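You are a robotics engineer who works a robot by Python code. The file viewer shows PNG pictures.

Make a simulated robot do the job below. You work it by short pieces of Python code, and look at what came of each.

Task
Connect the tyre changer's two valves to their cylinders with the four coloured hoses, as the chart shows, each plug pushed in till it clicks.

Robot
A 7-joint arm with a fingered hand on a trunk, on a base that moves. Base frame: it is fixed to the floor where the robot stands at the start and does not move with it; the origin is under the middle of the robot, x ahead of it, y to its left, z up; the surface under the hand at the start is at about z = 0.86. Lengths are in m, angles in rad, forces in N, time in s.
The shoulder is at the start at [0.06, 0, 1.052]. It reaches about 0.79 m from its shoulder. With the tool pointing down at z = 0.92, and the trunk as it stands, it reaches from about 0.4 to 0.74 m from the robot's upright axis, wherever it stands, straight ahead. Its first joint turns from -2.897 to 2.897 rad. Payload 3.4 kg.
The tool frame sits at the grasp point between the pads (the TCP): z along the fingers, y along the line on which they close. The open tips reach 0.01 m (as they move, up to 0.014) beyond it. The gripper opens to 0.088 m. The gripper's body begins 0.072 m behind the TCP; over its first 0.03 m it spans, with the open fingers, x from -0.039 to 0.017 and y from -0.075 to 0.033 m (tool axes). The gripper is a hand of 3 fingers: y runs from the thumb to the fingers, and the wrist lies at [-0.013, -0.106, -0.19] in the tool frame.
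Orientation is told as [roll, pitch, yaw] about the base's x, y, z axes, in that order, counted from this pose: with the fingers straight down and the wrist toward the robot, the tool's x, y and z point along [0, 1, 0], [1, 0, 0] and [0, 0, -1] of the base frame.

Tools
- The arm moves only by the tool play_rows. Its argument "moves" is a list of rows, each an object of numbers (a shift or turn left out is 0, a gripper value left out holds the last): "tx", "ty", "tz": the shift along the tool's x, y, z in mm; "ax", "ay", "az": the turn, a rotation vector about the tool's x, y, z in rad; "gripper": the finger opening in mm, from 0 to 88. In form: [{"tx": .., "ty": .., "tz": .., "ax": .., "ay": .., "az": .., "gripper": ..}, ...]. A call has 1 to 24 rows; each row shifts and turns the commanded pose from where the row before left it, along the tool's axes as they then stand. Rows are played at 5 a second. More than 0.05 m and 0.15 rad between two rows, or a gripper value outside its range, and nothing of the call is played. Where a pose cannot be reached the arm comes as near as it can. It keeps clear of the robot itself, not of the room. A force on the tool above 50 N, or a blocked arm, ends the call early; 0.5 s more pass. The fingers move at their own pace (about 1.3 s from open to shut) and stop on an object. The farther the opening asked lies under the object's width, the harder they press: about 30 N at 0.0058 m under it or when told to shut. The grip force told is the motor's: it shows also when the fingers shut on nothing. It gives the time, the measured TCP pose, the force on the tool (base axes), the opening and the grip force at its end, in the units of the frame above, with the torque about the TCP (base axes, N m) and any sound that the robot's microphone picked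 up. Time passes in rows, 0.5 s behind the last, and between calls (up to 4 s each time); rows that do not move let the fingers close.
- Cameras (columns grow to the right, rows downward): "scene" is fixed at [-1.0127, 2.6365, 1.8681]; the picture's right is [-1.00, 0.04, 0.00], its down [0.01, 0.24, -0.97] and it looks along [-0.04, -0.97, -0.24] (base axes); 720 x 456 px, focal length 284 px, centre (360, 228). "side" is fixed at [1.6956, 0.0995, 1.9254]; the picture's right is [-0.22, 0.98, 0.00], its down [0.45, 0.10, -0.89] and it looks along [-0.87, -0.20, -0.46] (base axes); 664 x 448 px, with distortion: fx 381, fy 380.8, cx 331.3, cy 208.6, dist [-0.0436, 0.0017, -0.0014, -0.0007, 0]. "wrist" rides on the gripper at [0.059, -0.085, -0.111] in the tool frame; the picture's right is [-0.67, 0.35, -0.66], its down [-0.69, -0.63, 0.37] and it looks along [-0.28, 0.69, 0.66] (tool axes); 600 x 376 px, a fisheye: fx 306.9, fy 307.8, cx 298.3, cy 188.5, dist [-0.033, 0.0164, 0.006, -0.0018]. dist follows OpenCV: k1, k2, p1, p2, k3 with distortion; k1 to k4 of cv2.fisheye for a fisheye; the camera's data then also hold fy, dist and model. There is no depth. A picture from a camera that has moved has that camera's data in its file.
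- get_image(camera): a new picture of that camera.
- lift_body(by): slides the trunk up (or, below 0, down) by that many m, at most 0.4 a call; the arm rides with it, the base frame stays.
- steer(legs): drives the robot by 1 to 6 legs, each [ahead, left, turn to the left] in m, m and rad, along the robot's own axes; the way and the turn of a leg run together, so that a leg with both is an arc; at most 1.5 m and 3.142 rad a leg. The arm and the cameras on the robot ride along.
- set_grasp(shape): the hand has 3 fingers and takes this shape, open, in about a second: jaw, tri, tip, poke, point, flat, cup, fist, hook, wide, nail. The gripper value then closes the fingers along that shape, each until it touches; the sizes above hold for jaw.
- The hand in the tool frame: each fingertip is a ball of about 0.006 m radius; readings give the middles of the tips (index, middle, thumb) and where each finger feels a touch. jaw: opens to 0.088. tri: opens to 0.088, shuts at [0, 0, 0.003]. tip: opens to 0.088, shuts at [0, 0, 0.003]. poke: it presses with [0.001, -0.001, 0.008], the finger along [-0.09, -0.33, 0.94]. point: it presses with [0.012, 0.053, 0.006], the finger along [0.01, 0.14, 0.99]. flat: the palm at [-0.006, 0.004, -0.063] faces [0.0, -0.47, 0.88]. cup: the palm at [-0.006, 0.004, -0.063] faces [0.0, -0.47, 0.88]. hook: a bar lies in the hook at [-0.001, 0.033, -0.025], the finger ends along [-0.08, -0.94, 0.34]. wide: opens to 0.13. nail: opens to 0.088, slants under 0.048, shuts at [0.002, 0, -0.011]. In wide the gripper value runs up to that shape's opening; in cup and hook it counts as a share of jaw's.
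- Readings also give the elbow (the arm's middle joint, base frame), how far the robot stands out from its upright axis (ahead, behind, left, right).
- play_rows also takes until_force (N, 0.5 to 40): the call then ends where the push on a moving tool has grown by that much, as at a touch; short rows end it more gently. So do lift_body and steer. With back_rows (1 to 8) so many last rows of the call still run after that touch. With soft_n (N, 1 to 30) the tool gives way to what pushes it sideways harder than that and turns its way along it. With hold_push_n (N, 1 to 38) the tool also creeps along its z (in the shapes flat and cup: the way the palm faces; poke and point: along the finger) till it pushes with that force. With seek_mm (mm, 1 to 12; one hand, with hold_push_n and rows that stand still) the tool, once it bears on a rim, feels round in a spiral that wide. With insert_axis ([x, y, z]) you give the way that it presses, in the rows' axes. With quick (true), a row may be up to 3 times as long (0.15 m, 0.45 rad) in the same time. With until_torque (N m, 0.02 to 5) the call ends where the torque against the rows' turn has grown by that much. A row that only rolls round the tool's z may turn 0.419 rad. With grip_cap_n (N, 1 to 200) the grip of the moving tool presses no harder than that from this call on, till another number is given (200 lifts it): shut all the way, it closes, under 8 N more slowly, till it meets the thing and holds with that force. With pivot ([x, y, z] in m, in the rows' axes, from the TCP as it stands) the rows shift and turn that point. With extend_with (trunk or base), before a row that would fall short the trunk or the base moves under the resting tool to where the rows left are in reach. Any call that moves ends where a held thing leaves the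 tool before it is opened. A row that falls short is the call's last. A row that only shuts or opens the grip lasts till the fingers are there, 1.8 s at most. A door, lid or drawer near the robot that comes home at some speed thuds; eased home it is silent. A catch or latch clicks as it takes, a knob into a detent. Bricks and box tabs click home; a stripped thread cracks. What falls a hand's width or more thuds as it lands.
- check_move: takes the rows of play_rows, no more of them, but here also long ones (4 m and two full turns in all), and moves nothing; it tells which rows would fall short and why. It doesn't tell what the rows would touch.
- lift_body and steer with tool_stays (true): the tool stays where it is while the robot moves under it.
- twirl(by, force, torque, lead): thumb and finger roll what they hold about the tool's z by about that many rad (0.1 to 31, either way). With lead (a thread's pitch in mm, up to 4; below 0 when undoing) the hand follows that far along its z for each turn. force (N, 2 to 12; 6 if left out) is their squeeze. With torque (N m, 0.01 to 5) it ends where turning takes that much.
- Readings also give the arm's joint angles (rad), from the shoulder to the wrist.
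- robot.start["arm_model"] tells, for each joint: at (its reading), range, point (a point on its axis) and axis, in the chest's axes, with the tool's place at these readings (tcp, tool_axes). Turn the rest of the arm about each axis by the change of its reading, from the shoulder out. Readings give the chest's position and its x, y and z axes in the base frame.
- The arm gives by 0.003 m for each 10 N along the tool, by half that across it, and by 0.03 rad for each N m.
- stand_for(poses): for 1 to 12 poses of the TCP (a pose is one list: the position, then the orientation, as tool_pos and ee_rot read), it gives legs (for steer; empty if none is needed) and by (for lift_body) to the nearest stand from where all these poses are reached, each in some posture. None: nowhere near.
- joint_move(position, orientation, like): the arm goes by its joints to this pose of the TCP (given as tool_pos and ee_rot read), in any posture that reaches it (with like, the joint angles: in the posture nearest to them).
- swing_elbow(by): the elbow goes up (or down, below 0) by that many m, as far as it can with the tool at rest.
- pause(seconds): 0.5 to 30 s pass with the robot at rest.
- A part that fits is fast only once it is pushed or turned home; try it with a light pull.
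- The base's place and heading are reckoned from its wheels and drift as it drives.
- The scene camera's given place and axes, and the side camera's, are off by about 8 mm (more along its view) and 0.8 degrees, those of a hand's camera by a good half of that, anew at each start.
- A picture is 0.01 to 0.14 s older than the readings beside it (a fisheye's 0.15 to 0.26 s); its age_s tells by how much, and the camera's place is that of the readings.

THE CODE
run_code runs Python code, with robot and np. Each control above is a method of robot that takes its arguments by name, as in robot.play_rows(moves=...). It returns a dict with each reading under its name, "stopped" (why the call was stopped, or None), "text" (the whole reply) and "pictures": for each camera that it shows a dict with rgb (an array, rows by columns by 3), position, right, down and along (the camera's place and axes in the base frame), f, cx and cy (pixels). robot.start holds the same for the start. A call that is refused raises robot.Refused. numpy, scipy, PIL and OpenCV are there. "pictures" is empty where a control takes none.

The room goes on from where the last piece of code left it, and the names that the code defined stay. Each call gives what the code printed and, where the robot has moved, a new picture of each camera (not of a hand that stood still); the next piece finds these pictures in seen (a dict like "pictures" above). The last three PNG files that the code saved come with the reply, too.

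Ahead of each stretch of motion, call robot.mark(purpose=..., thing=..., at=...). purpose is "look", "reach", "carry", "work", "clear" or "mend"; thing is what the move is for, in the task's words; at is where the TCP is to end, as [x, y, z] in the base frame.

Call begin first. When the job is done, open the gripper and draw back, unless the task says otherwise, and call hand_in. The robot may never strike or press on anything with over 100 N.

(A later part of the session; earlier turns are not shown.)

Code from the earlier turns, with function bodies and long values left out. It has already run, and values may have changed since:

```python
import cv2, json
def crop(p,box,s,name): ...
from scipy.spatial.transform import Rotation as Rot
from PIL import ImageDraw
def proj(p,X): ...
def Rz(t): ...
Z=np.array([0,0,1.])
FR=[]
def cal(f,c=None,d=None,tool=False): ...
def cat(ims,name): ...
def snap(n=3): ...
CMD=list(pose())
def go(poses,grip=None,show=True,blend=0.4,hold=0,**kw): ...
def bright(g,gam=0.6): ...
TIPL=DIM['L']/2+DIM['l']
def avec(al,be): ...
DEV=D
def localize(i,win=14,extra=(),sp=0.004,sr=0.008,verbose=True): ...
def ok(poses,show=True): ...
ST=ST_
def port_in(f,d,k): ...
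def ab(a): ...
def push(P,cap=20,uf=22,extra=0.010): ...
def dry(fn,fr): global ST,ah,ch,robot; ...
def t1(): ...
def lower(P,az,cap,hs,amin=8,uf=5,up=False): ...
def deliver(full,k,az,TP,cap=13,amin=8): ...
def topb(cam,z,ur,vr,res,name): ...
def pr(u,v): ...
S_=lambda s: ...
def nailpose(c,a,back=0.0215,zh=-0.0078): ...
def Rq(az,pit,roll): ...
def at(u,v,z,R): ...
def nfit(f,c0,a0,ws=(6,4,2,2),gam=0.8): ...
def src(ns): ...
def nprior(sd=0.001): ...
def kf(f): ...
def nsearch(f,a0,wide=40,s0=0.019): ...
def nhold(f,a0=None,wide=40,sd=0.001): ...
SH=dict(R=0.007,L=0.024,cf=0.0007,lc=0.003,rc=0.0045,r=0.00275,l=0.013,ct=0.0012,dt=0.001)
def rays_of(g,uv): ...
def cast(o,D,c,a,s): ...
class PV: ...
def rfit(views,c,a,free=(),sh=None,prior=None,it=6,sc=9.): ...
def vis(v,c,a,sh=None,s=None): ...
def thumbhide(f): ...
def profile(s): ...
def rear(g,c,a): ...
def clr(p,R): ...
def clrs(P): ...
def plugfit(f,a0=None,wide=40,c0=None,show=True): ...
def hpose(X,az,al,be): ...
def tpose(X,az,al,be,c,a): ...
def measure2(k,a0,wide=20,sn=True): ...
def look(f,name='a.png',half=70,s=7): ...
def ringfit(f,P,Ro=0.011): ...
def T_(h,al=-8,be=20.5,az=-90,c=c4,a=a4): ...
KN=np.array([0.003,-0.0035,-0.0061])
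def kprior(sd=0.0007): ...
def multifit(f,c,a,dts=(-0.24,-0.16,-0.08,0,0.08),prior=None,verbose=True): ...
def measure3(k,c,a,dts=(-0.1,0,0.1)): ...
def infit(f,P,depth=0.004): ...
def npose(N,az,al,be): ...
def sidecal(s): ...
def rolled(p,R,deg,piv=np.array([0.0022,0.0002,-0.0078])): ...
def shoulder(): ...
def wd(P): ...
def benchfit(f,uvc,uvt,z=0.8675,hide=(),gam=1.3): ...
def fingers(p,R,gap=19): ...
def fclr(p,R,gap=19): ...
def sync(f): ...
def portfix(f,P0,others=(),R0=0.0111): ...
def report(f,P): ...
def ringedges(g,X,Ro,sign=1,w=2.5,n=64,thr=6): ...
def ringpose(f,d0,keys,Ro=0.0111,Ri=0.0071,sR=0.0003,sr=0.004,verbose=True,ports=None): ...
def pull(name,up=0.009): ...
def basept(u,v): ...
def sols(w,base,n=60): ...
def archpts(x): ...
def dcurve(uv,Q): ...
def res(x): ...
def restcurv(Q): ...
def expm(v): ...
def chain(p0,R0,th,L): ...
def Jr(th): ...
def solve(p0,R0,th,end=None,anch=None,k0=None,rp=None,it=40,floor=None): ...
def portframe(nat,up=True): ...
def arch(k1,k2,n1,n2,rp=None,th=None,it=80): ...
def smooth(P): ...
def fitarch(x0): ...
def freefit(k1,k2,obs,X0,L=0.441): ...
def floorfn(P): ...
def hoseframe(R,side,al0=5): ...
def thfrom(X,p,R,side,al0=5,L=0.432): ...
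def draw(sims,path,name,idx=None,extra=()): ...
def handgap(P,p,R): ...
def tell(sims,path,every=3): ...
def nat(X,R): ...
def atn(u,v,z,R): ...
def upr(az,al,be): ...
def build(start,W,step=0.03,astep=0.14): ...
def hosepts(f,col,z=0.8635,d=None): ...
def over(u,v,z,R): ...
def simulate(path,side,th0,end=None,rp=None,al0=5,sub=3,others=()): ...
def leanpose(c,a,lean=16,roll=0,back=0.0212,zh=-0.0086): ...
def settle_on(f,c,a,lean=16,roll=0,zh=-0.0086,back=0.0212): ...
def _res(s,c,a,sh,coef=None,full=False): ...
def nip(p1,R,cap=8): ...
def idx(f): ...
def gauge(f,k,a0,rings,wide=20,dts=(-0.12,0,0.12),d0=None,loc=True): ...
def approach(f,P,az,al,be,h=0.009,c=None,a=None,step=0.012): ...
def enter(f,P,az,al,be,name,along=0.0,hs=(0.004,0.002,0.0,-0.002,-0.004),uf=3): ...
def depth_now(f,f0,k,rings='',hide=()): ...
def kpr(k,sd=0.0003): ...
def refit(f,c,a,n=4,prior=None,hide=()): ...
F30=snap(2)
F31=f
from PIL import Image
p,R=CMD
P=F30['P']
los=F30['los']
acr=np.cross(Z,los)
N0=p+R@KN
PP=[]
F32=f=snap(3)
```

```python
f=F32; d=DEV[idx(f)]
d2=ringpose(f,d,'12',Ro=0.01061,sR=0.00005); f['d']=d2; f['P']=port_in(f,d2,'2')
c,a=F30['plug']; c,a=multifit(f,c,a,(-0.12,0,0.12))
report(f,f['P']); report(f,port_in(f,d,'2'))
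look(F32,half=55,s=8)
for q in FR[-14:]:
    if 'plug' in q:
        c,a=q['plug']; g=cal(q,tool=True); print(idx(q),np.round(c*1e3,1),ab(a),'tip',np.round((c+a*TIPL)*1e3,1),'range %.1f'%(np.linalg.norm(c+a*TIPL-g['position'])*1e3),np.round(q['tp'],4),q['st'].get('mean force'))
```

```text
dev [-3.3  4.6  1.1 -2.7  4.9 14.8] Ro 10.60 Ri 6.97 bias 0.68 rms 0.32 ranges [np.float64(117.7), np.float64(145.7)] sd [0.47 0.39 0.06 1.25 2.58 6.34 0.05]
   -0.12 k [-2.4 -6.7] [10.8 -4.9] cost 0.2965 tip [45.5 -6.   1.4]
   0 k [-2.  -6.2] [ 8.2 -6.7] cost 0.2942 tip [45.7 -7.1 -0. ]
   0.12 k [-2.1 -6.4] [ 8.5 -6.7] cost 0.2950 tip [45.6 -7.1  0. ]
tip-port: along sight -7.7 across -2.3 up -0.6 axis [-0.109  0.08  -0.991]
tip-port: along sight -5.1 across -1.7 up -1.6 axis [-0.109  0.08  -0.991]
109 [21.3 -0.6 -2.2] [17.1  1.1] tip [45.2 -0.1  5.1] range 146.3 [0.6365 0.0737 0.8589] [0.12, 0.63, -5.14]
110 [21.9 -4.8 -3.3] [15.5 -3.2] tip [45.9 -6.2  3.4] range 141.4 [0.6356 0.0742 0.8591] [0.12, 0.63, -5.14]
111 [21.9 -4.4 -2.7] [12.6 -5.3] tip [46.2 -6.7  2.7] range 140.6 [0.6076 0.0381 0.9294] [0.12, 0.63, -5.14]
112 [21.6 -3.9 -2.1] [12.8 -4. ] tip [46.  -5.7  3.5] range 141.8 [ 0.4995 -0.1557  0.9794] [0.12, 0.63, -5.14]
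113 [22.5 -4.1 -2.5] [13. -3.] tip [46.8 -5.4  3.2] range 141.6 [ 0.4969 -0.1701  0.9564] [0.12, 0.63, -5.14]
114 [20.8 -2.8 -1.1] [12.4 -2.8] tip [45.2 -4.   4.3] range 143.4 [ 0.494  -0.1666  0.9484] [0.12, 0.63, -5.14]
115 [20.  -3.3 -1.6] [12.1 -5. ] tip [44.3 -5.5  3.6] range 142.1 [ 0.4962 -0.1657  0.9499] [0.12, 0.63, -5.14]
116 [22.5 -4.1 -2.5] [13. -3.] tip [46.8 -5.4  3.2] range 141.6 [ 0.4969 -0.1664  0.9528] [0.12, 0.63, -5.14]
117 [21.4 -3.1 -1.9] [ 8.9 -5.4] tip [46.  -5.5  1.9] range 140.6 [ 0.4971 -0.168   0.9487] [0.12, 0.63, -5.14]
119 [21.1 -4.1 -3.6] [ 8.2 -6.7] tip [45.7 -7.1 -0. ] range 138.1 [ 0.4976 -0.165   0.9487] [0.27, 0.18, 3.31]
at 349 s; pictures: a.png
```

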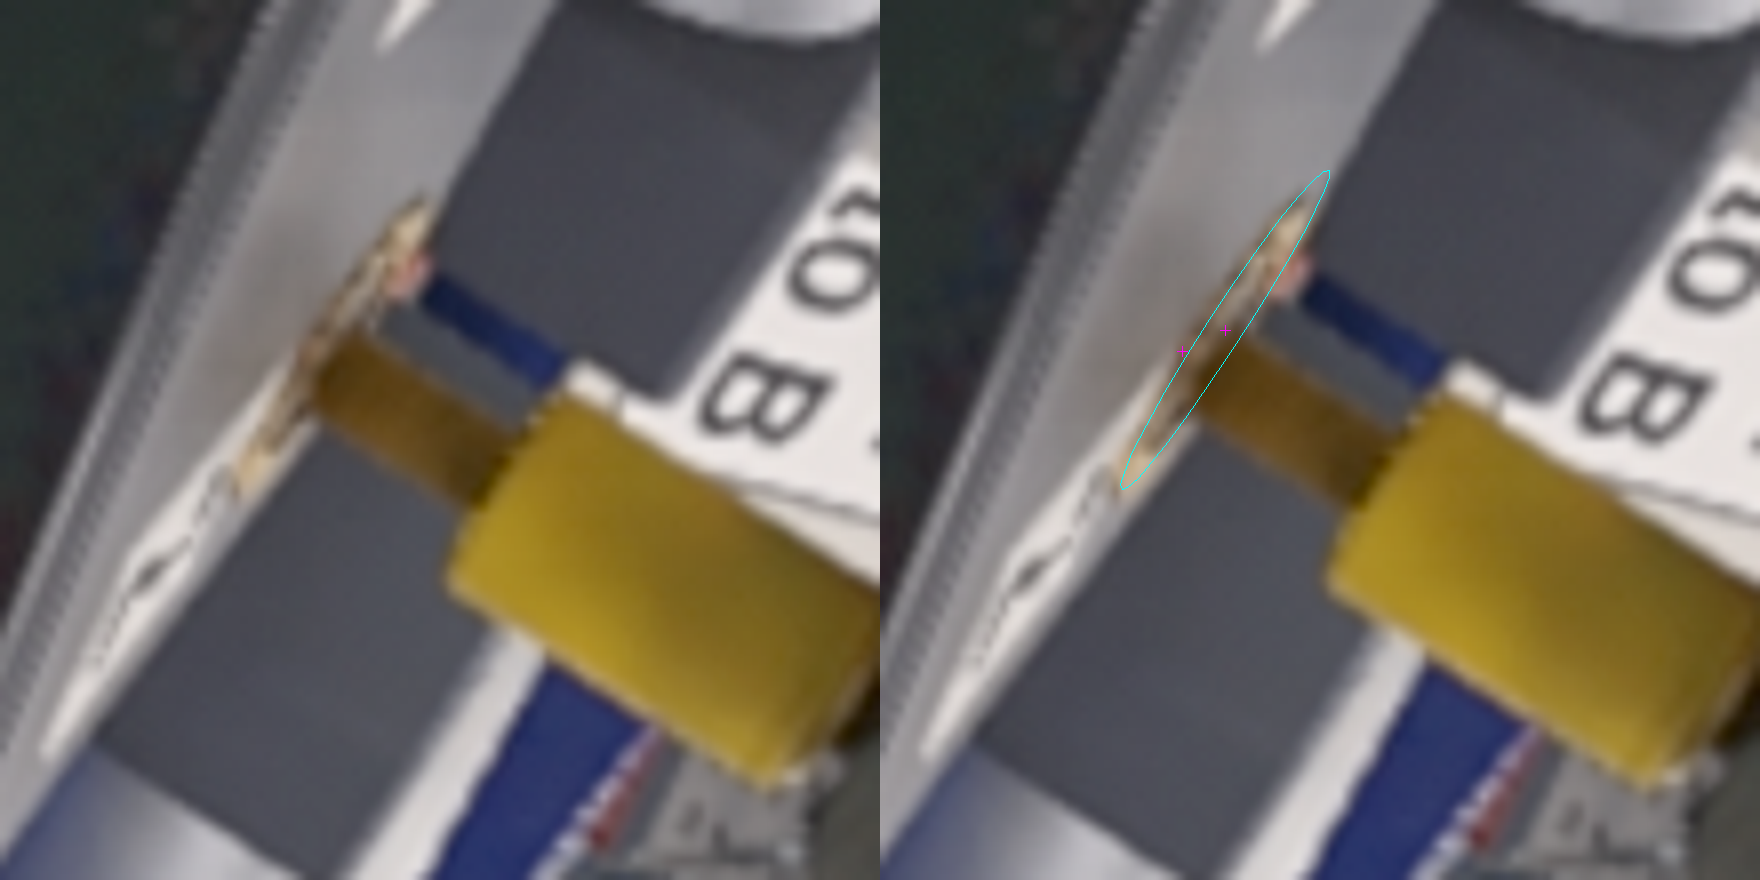

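```python
import linecache
ks=[k for k in linecache.cache if k.startswith('code')]
print(len(ks))
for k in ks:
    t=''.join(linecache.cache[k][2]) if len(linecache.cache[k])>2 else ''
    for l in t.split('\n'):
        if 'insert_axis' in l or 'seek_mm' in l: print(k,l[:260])
ims=[]
for i in (113,114,116,118,119):
    g=bright(cal(FR[i]),0.6); 
    m=proj(cal(FR[i],tool=True),np.array([0.040,-0.005,0.002]))
    im=Image.fromarray(g['rgb']).resize((600*8,376*8),Image.BICUBIC).rotate(-56.5,center=(m[0]*8,m[1]*8),resample=Image.BICUBIC).rotate(180,center=(m[0]*8,m[1]*8))
    ims.append(im.crop((int(m[0]*8-195),int(m[1]*8-560),int(m[0]*8+195),int(m[1]*8+260))))
cat(ims,'a.png')
```

```text
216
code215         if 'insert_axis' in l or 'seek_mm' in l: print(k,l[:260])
at 349 s; pictures: a.png
```

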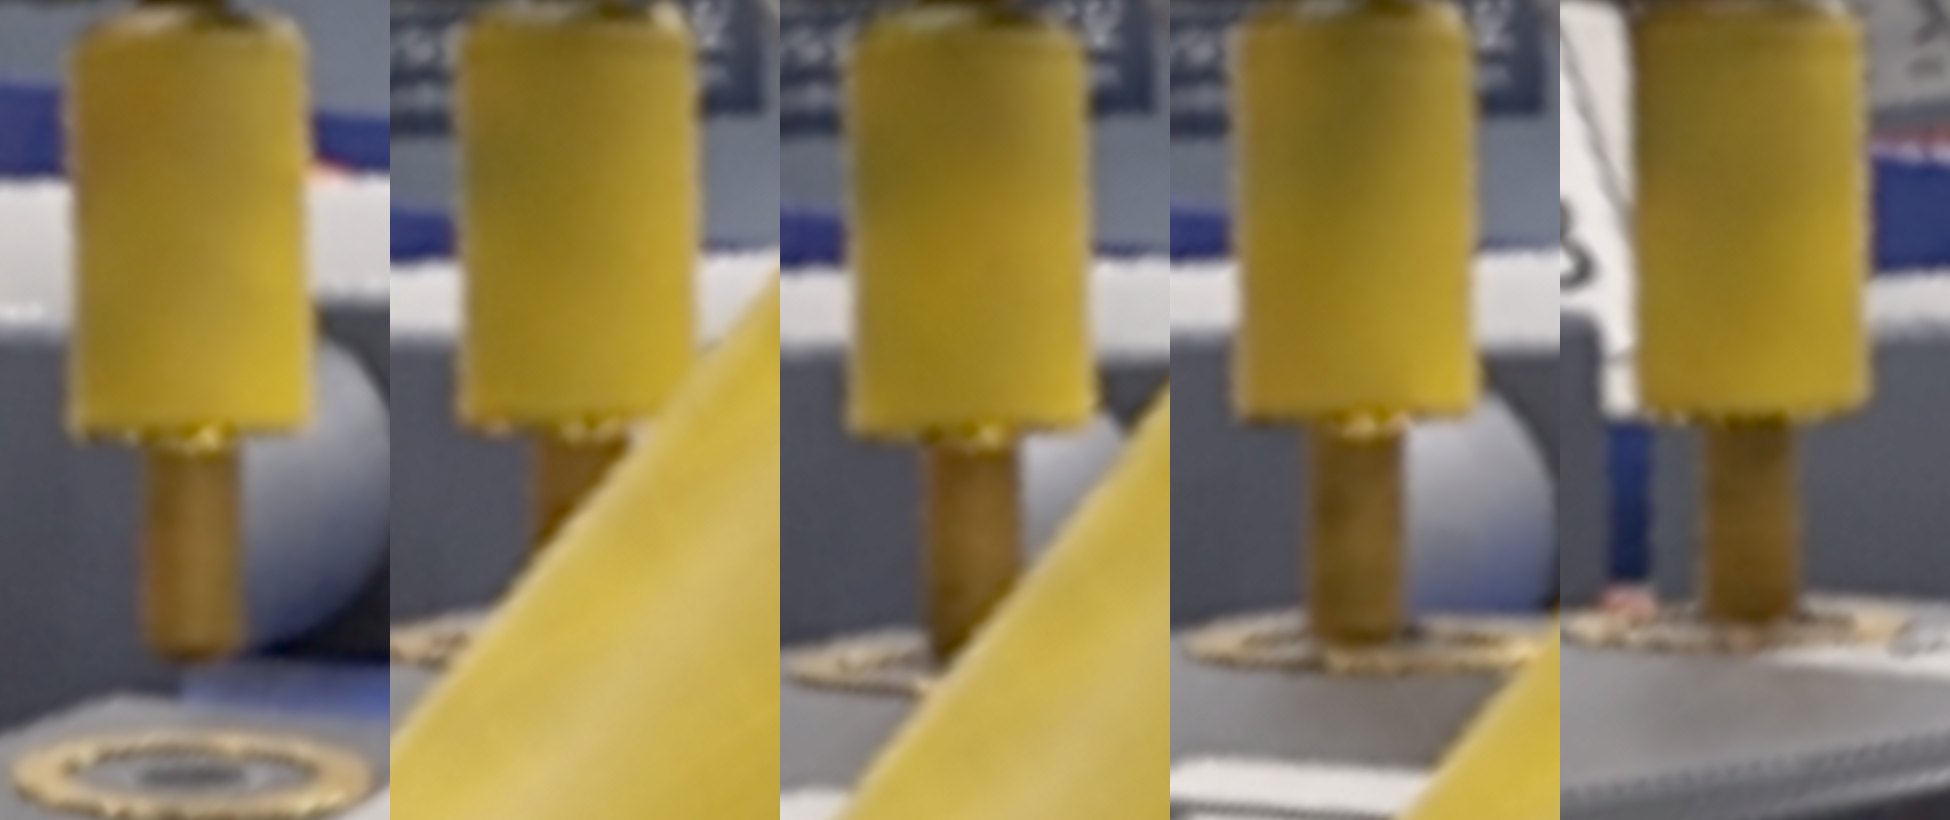

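```python
from scipy.ndimage import map_coordinates
def rect(f,P,w=0.016,h0=-0.005,h1=0.012,s=50,gam=0.7,vs=1,d=None):
    """picture resampled on the upright plane through P that faces the camera"""
    g=cal(f) ; los=(P-g['position'])*[1,1,0]; los/=np.linalg.norm(los); rt=np.cross(los,Z)
    xs=np.arange(-w,w,1e-3/s); zs=np.arange(h1,h0,-1e-3/s/vs); X=P+xs[None,:,None]*rt+zs[:,None,None]*Z
    uv=proj(g,X).astype(np.float32); I=(255*(f['rgb']/255.)**gam).astype(np.float32)
    return np.clip(cv2.remap(I,uv[...,0],uv[...,1],cv2.INTER_LANCZOS4),0,255).astype(np.uint8)
F33=snap(10); DEV[idx(F33)]=DEV[idx(F32)]
P33=port_in(F33,DEV[idx(F33)],'2')
ims=[rect(FR[113],FR[113]['P'],h0=-0.004,h1=0.004),rect(F31,F30['P'],h0=-0.004,h1=0.006),rect(F33,P33,h0=-0.004,h1=0.006)]
im=Image.fromarray(np.vstack(ims)); d_=ImageDraw.Draw(im)
for y in (0,400,900): 
    for x in range(0,1601,50): d_.line([(x,y),(x,y+(25 if x==800 else 10))],fill=(255,0,255))
im.save('a.png'); print(SH,TIPL)
```

```text
{'R': 0.007, 'L': 0.024, 'cf': 0.0006, 'lc': 0.0014, 'rc': 0.0054, 'r': 0.00295, 'l': 0.01295, 'ct': 0.0011, 'dt': 0.001} 0.025015497162698526
at 349 s; pictures: a.png
```

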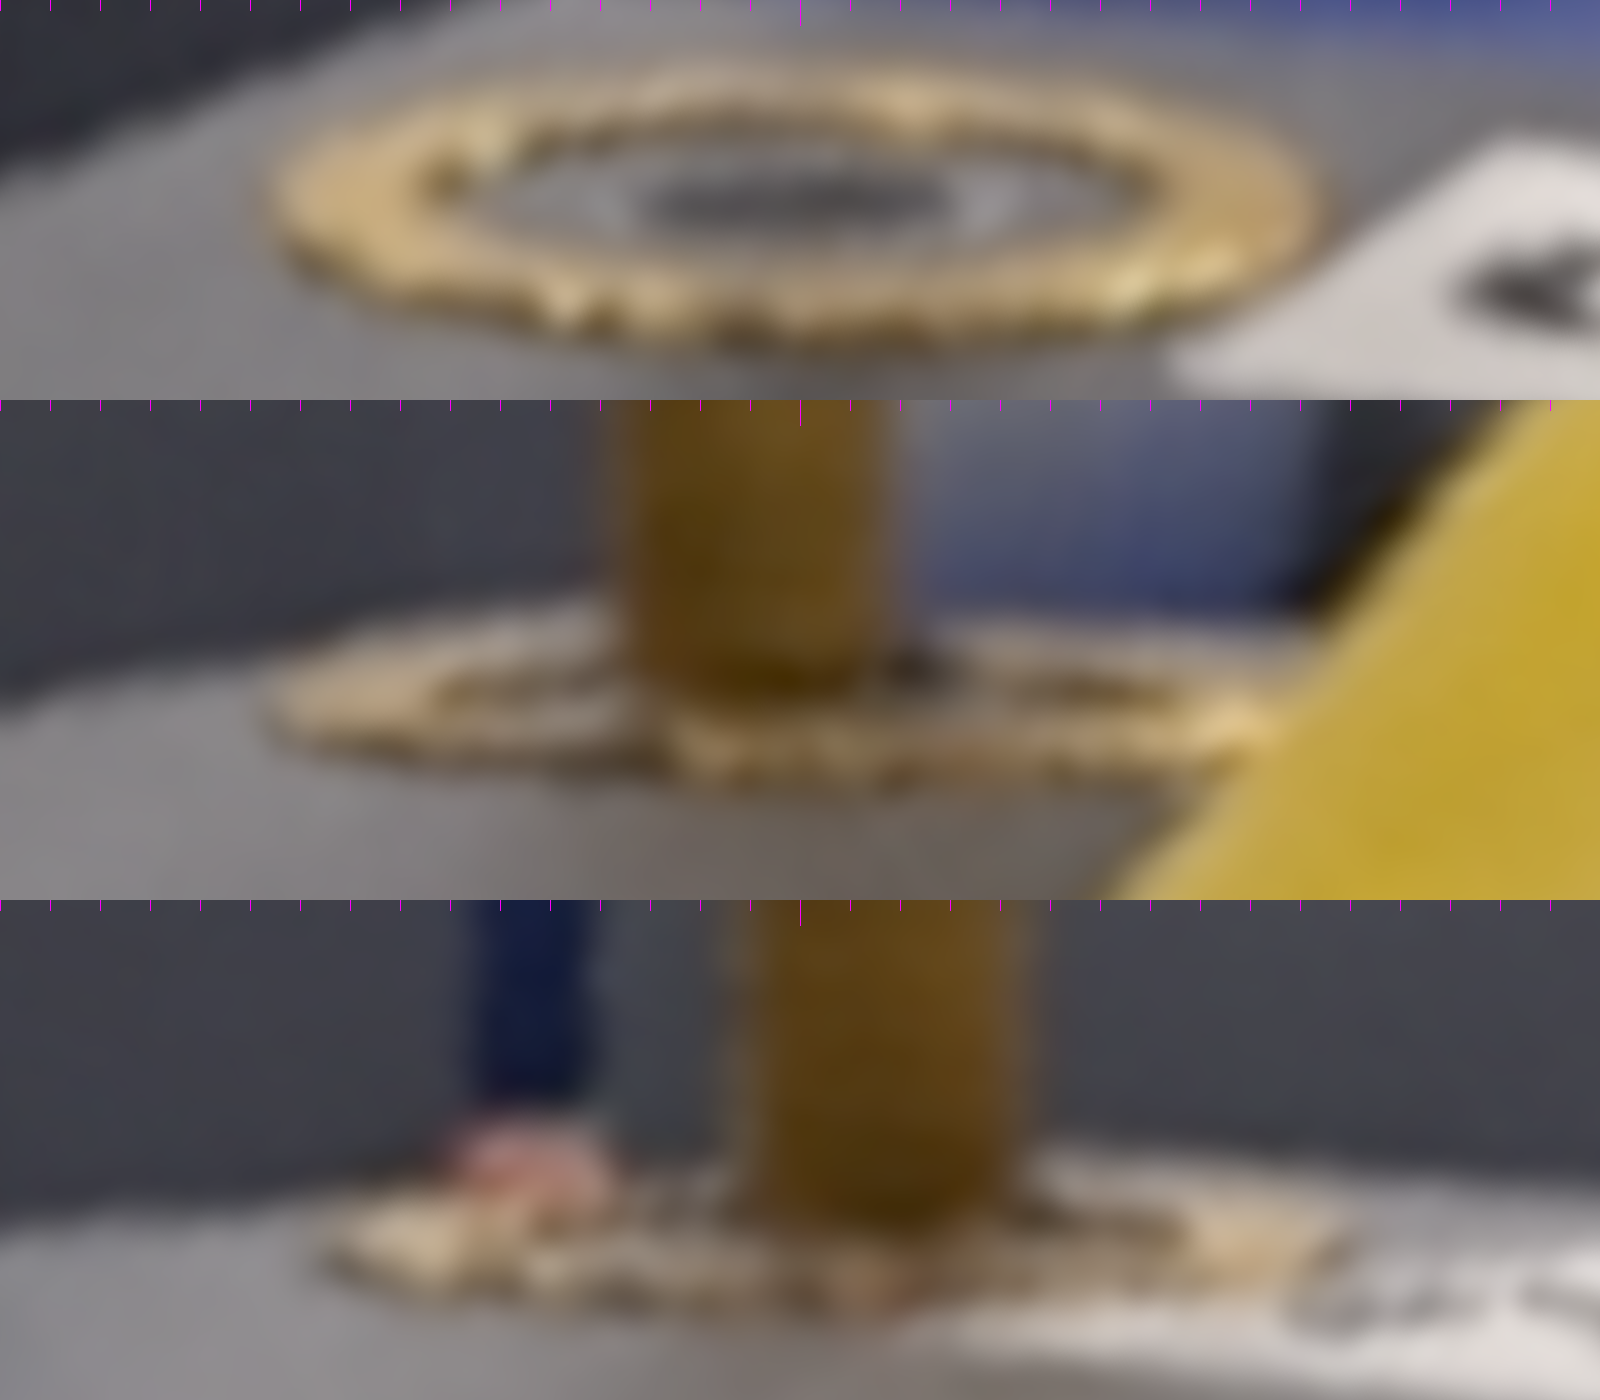

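```python
def tilt_tip(R,dv):
    """turn the hand about the nails so that the tip (44 mm below) moves by dv"""
    return Rot.from_rotvec(np.cross(-Z,dv)/0.044).as_matrix()@R
def wiggle(N,R,dN,dT,tw,push=1.0):
    PP=[]
    for i,w in enumerate(tw):
        t=min(1,(i+1)/(len(tw)*0.6)); Rn=Rz(np.radians(w))@R; Rn=tilt_tip(Rn,dT*t); PP.append((N+dN*t-Rn@KN,Rn))
    return PP
p,R=CMD; los=F32['los']; acr=np.cross(Z,los); N0=p+R@KN
print('nails over port',np.round(np.array([(N0-P33)@los,(N0-P33)@acr,(N0-P33)[2]])*1e3,1))
PP=wiggle(N0,R,acr*0.0012,-los*0.002+acr*0.0006,[-3,-8,-12,-8,-2,2,-2,-8,-10,-10])
ax=[float(x) for x in R.T@(-Z)]
r=go(PP,hold=2,hold_push_n=1,insert_axis=ax)
F34=f=snap(4); d=localize(idx(f)); P=port_in(f,d,'2')
Image.fromarray(np.vstack([rect(F33,P33,h0=-0.004,h1=0.016,s=30),rect(f,P,h0=-0.004,h1=0.016,s=30)])).save('a.png')
```

```text
nails over port [ 0.6 -0.9 41.4]
time_s: 351.1
contact_force: [-0.9, -0.1, 2.2]
mean force: [-0.07, 0.28, 1.4]
moment: [0.0, -0.06, 0.0]
finger_gap: 0.0001
grasp_force: 8.2
fingertips: [[0.0039, 0.0034, -0.0094], [-0.0067, -0.0013, -0.049], [0.0034, -0.01, -0.0111]]
joint angles: [1.747, -1.098, 1.988, 1.939, -0.838, 0.525, 0.853]
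elbow: [0.182, 0.158, 1.1626]
at [ 0.498  -0.1647  0.9485] off mm [-1.  -0.2  0.1] rot [ 0.001 -0.     0.001]
localized 428 inl 420 med px 0.2 dev [-1.6  1.9  1.2 -0.1  1.5  4.1] sd [0.2 0.3 0.2 0.7 0.8 1.1] extra []
at 351 s; pictures: scene, wrist, side, a.png
```

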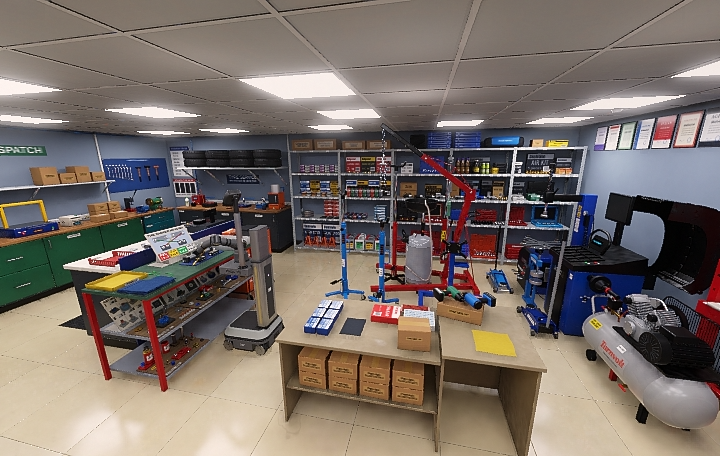

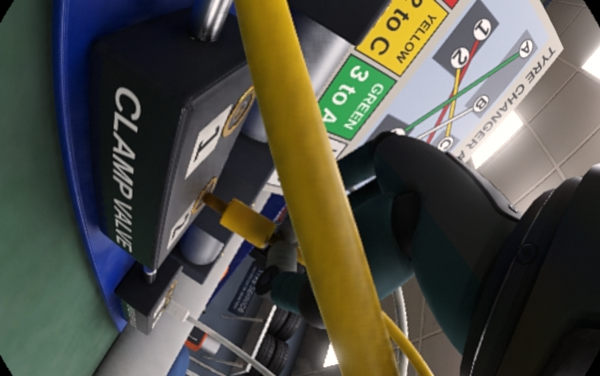

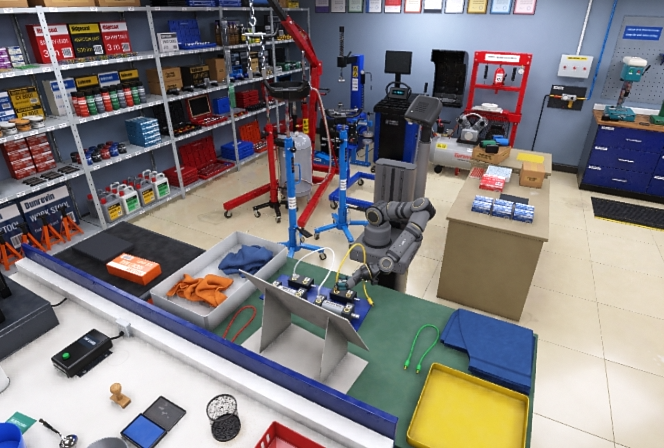

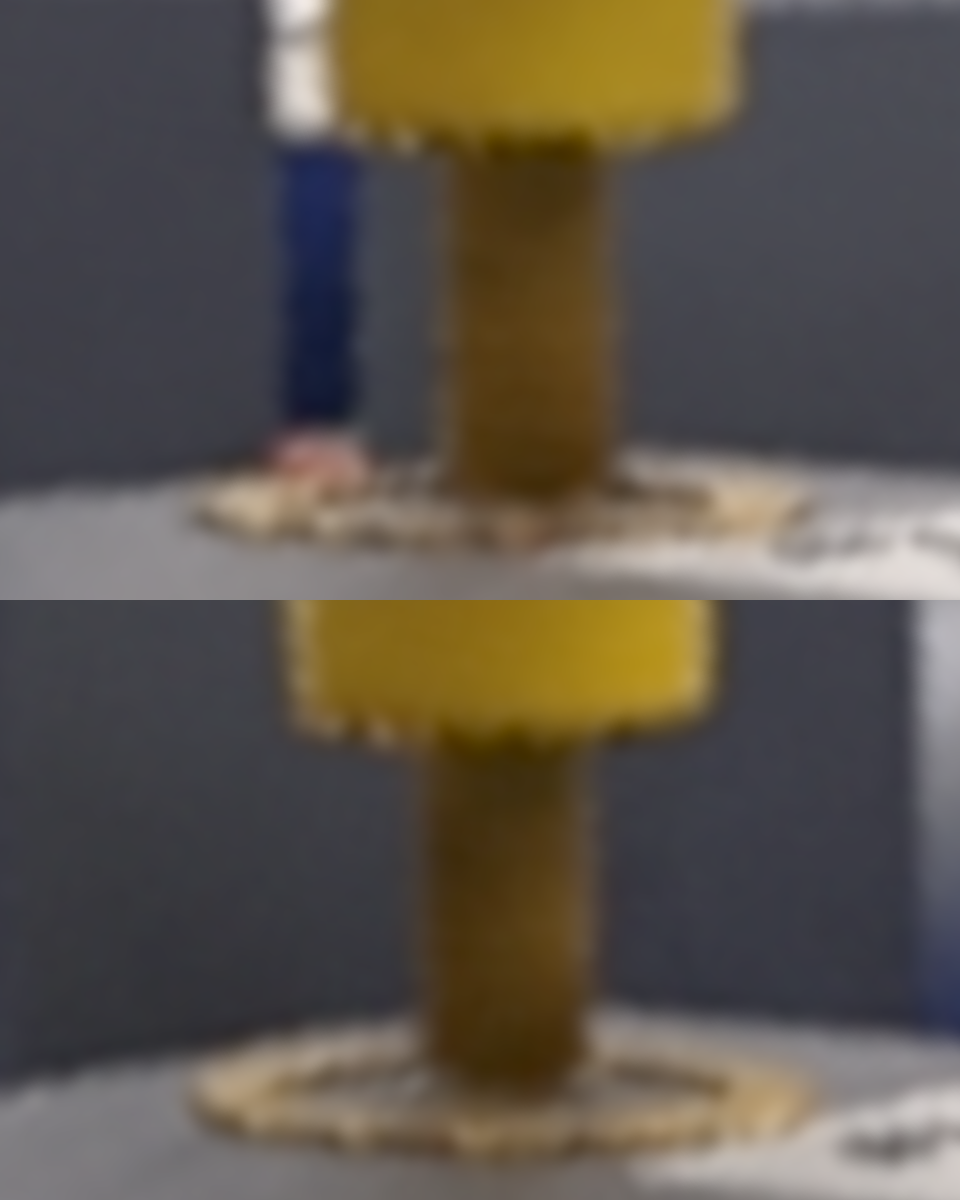

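```python
f=F34; d=DEV[idx(f)]
d2=ringpose(f,d,'2',Ro=0.01061,sR=0.00005); f['d']=d2; f['P']=port_in(f,d2,'2')
c,a=multifit(f,np.array([0.0214,-0.0031,-0.0019]),avec(15,0),(-0.12,0,0.12))
report(f,f['P']); report(f,port_in(f,d,'2'))
N=f['tp']+f['tR']@KN; los=f['los']; acr=np.cross(Z,los)
print('nails',np.round(np.array([(N-f['P'])@los,(N-f['P'])@acr,(N-f['P'])[2]])*1e3,1),'cam',np.round((cal(f)['position']-f['P'])*1e3,1))
P=f['P']
A=rect(f,P,h0=-0.004,h1=0.046,s=28,w=0.014)
cat([Image.fromarray(A),Image.fromarray(rect(f,P,h0=-0.004,h1=0.0045,s=42,vs=4,w=0.0125))],'a.png')
cat(vis(f['v'],c,a),'b.png')
```

```text
dev [-3.3  7.5  2.7  2.5  0.2  3.8] Ro 10.61 Ri 7.43 bias 0.53 rms 0.25 ranges [np.float64(150.4)] sd [0.73 1.68 0.29 3.24 3.12 8.   0.05]
   -0.12 k [-2.4 -5.7] [17.3 -0.4] cost 0.1801 tip [44.5 -2.8  7.3]
   0 k [-2.5 -5.8] [18.1  0. ] cost 0.1791 tip [44.3 -2.5  7.7]
   0.12 k [-1.6 -4.4] [13.5 -3. ] cost 0.1882 tip [44.9 -3.8  5.7]
tip-port: along sight -3.2 across 0.0 up 0.6 axis [ 0.007 -0.022 -1.   ]
tip-port: along sight 2.7 across -0.8 up -0.9 axis [ 0.007 -0.022 -1.   ]
nails [-4.9 -0.3 44.1] cam [-58.1 136.9  22.7]
at 351 s; pictures: a.png, b.png
```

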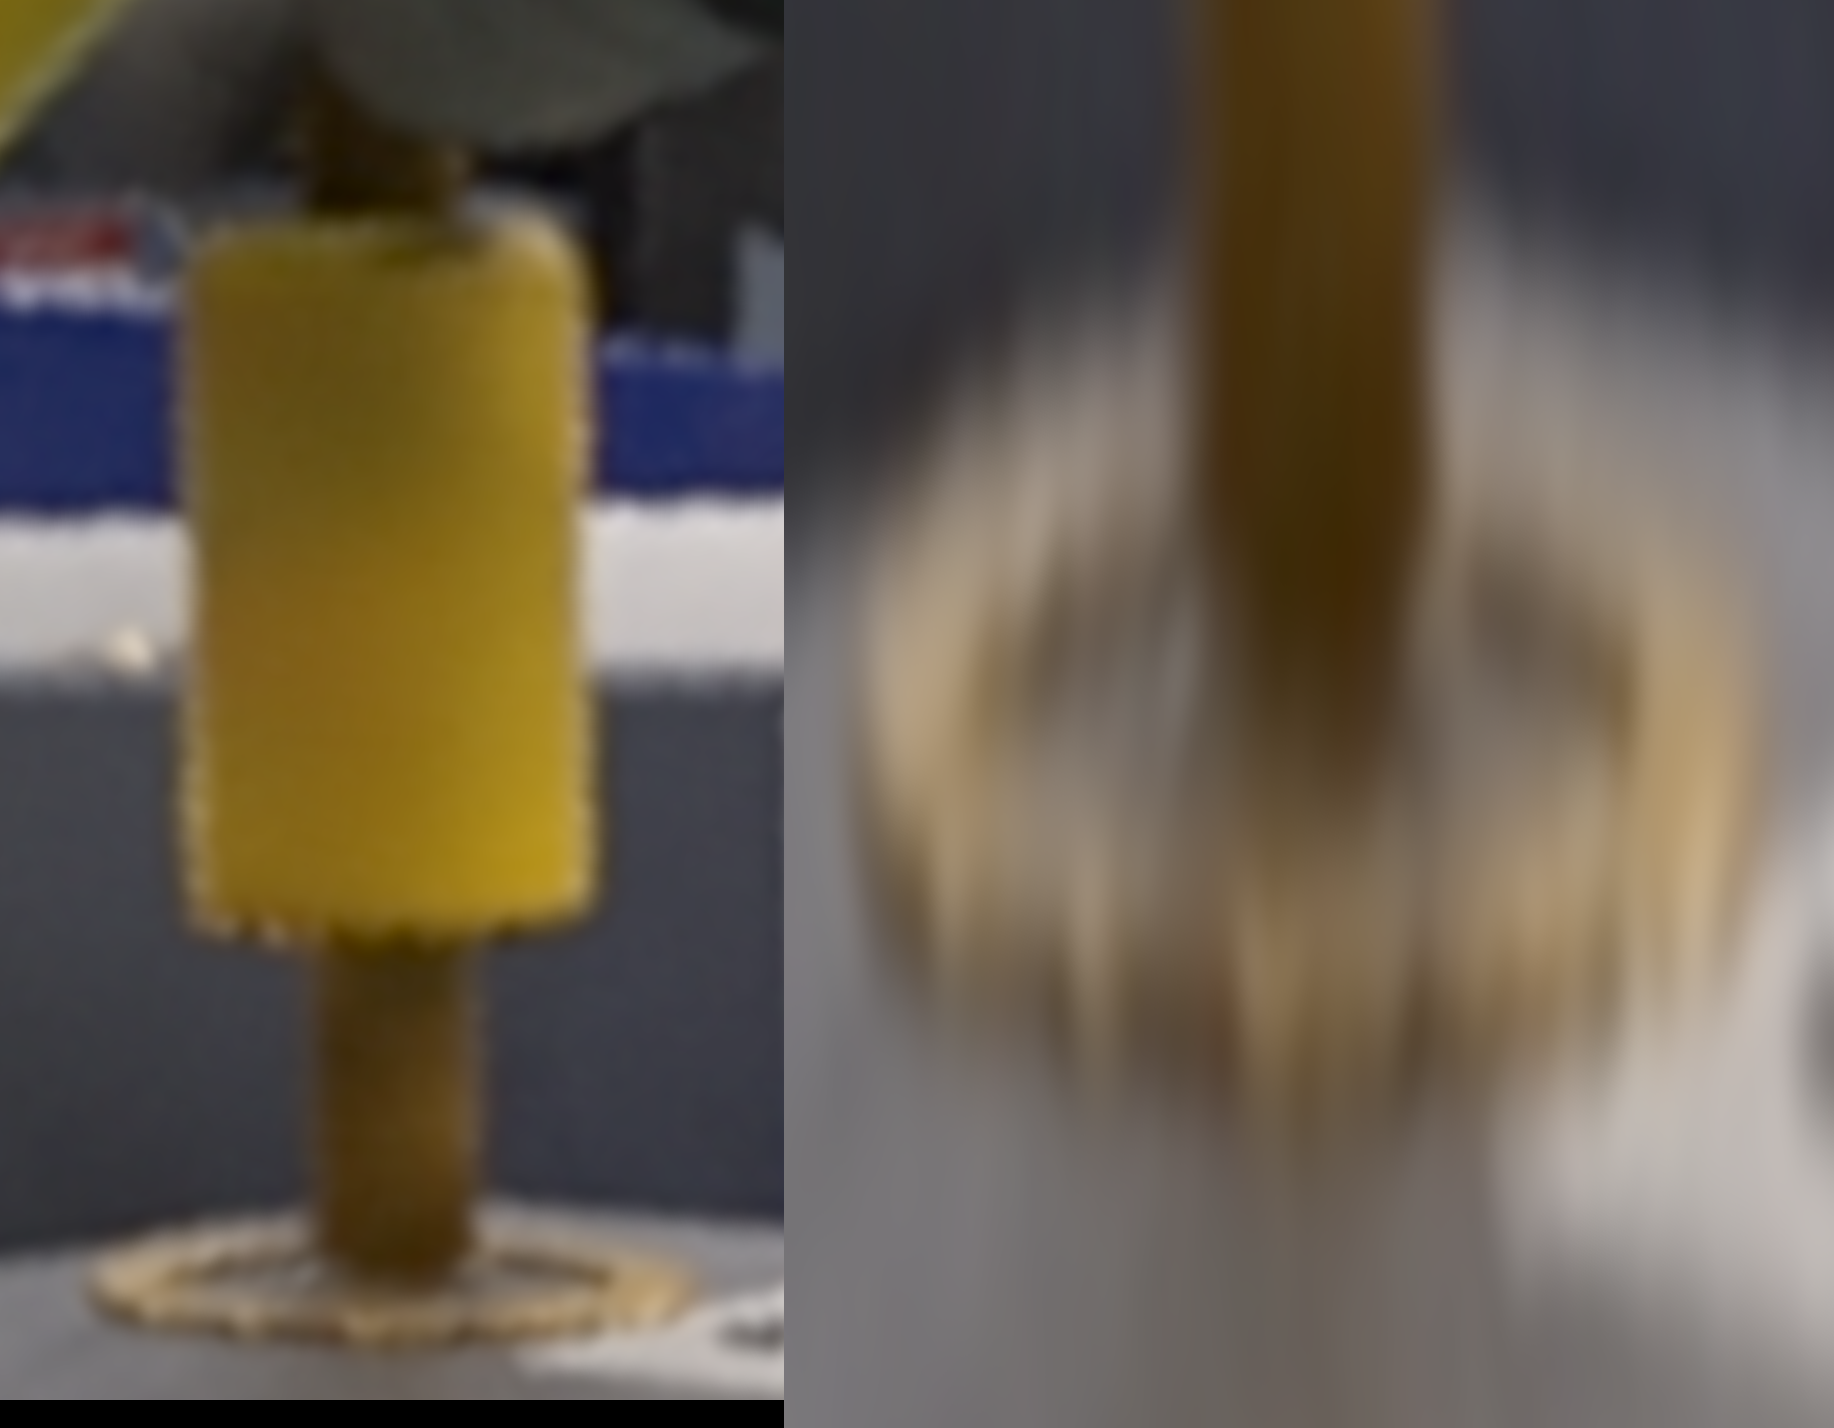

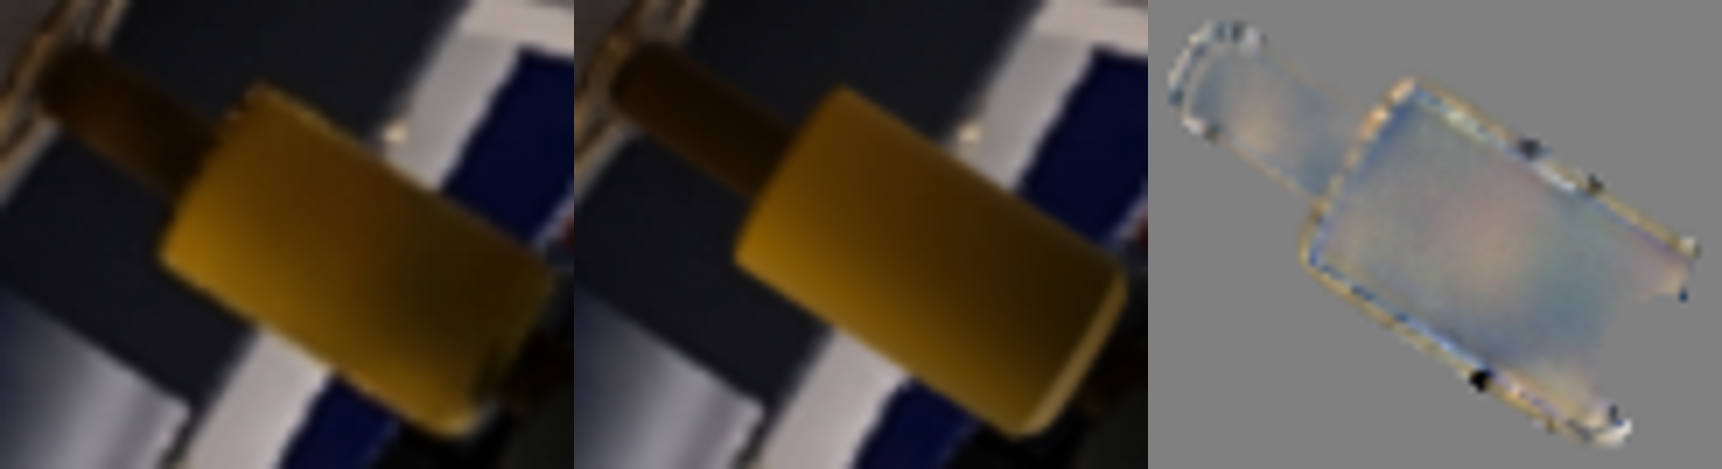

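```python
p,R=CMD; los=F34['los']; acr=np.cross(Z,los); N0=p+R@KN
PP=wiggle(N0+Z*0.0005,R,-los*0.002+acr*0.0002,0*los,[3,8,10,5,-2,-7,-8,-3,2,2])
ax=[float(x) for x in R.T@(-Z)]
r=go(PP,hold=2,hold_push_n=1,insert_axis=ax)
F35=f=snap(4); d=localize(idx(f)); P=port_in(f,d,'2')
Image.fromarray(np.vstack([rect(F34,port_in(F34,DEV[idx(F34)],'2'),h0=-0.004,h1=0.016,s=30),rect(f,P,h0=-0.004,h1=0.016,s=30)])).save('a.png')
```

```text
time_s: 353.9
contact_force: [0.4, -0.2, -1.5]
mean force: [0.13, 0.36, 1.13]
moment: [-0.03, 0.0, 0.0]
finger_gap: 0.0001
grasp_force: 7.8
fingertips: [[0.0039, 0.0034, -0.0094], [-0.0067, -0.0013, -0.049], [0.0034, -0.01, -0.0111]]
joint angles: [1.717, -1.115, 1.963, 1.967, -0.852, 0.483, 0.873]
elbow: [0.1757, 0.165, 1.1579]
at [ 0.4975 -0.1616  0.9494] off mm [-0.1  1.1  0.5] rot [-0.005 -0.    -0.003]
localized 382 inl 374 med px 0.2 dev [-1.5  0.6  0.5 -0.   1.9  2. ] sd [0.2 0.3 0.2 0.7 0.8 1.2] extra []
at 354 s; pictures: scene, wrist, side, a.png
```

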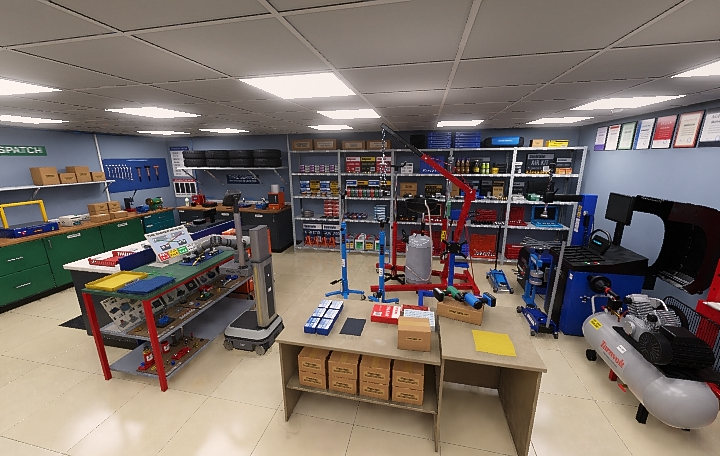

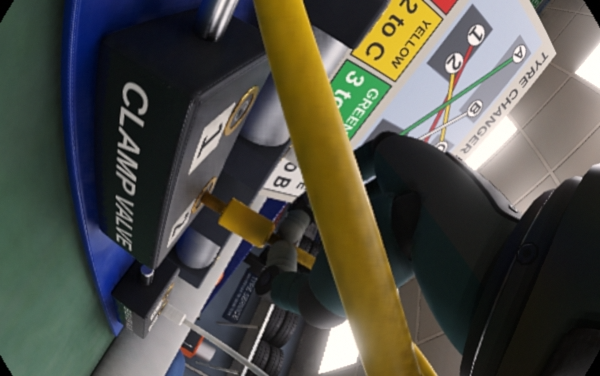

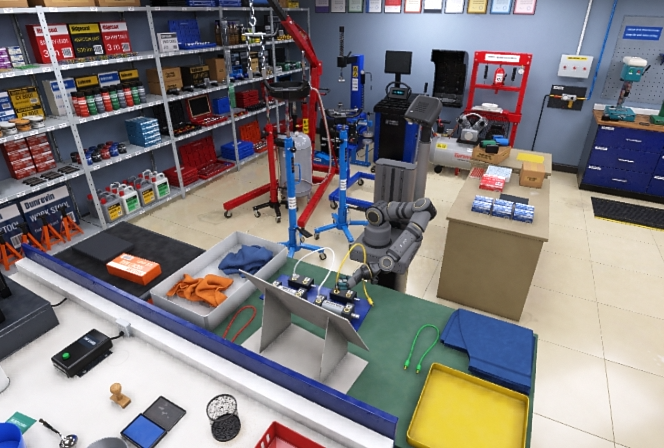

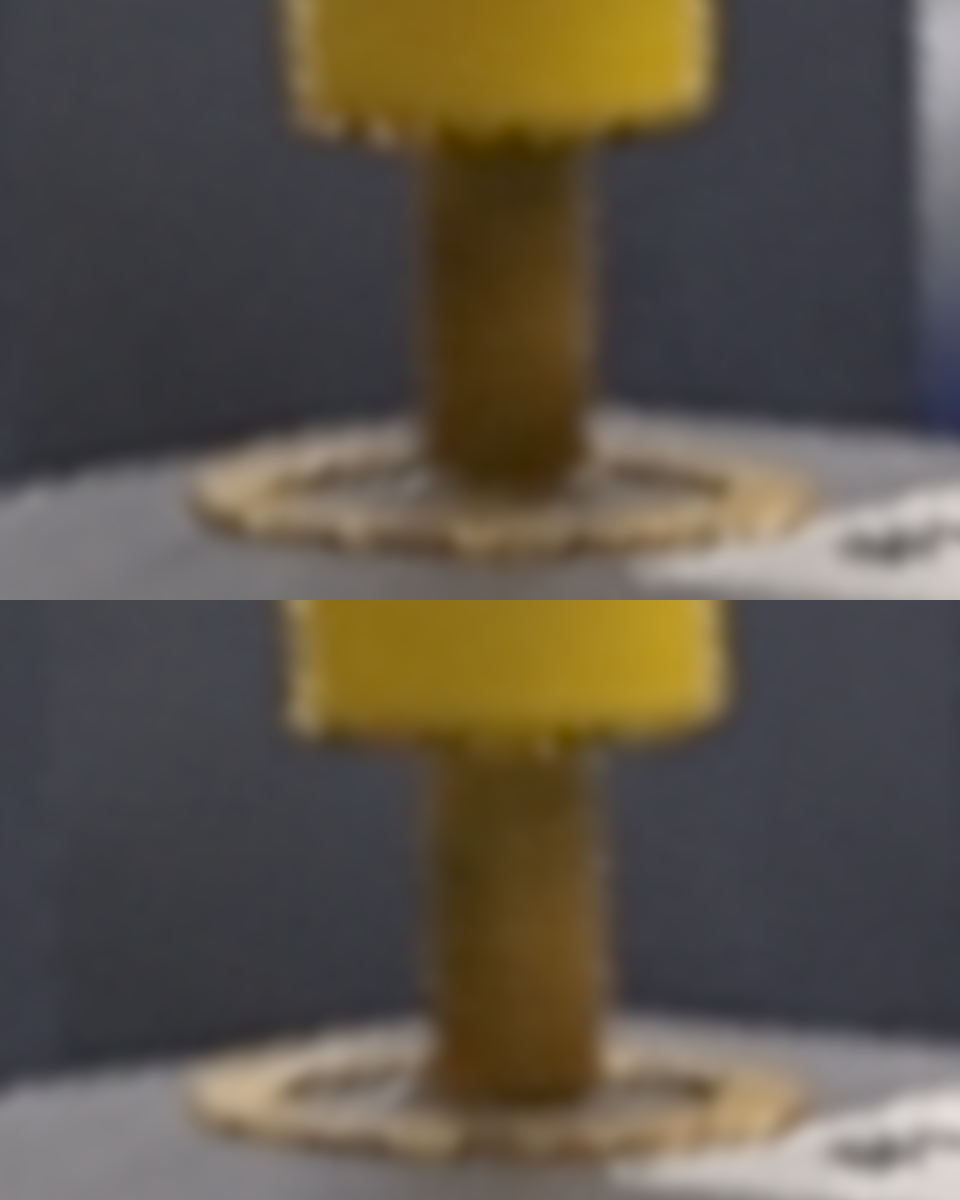

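```python
f=F35; d=DEV[idx(f)]
f['P']=P=port_in(f,d,'2')
c,a=multifit(f,np.array([0.0214,-0.0031,-0.0019]),avec(13,-3),(-0.12,0,0.12))
report(f,P)
N=f['tp']+f['tR']@KN; los=f['los']; acr=np.cross(Z,los)
print('nails',np.round(np.array([(N-f['P'])@los,(N-f['P'])@acr,(N-f['P'])[2]])*1e3,1),'cam',np.round((cal(f)['position']-f['P'])*1e3,1))
P4=port_in(F34,DEV[idx(F34)],'2')
cat([Image.fromarray(rect(F34,P4,h0=-0.004,h1=0.046,s=28,w=0.014)),Image.fromarray(rect(f,P,h0=-0.004,h1=0.046,s=28,w=0.014))],'a.png')
cat([Image.fromarray(rect(F34,P4,h0=-0.004,h1=0.0045,s=36,vs=3,w=0.0125)),Image.fromarray(rect(f,P,h0=-0.004,h1=0.0045,s=36,vs=3,w=0.0125))],'b.png')
```

```text
-0.12 k [-2.1 -5.3] [16.2 -2.1] cost 0.2025 tip [45.  -3.7  7. ]
   0 k [-1.3 -3.9] [12.4 -4.5] cost 0.2045 tip [45.5 -4.7  5.5]
   0.12 k [-0.7 -2.8] [ 8.4 -6.9] cost 0.2049 tip [45.8 -5.9  3.6]
tip-port: along sight -0.4 across -1.2 up -1.1 axis [-0.032  0.001 -0.999]
nails [-0.9 -0.9 43. ] cam [-61.2 131.   20.9]
at 354 s; pictures: a.png, b.png
```

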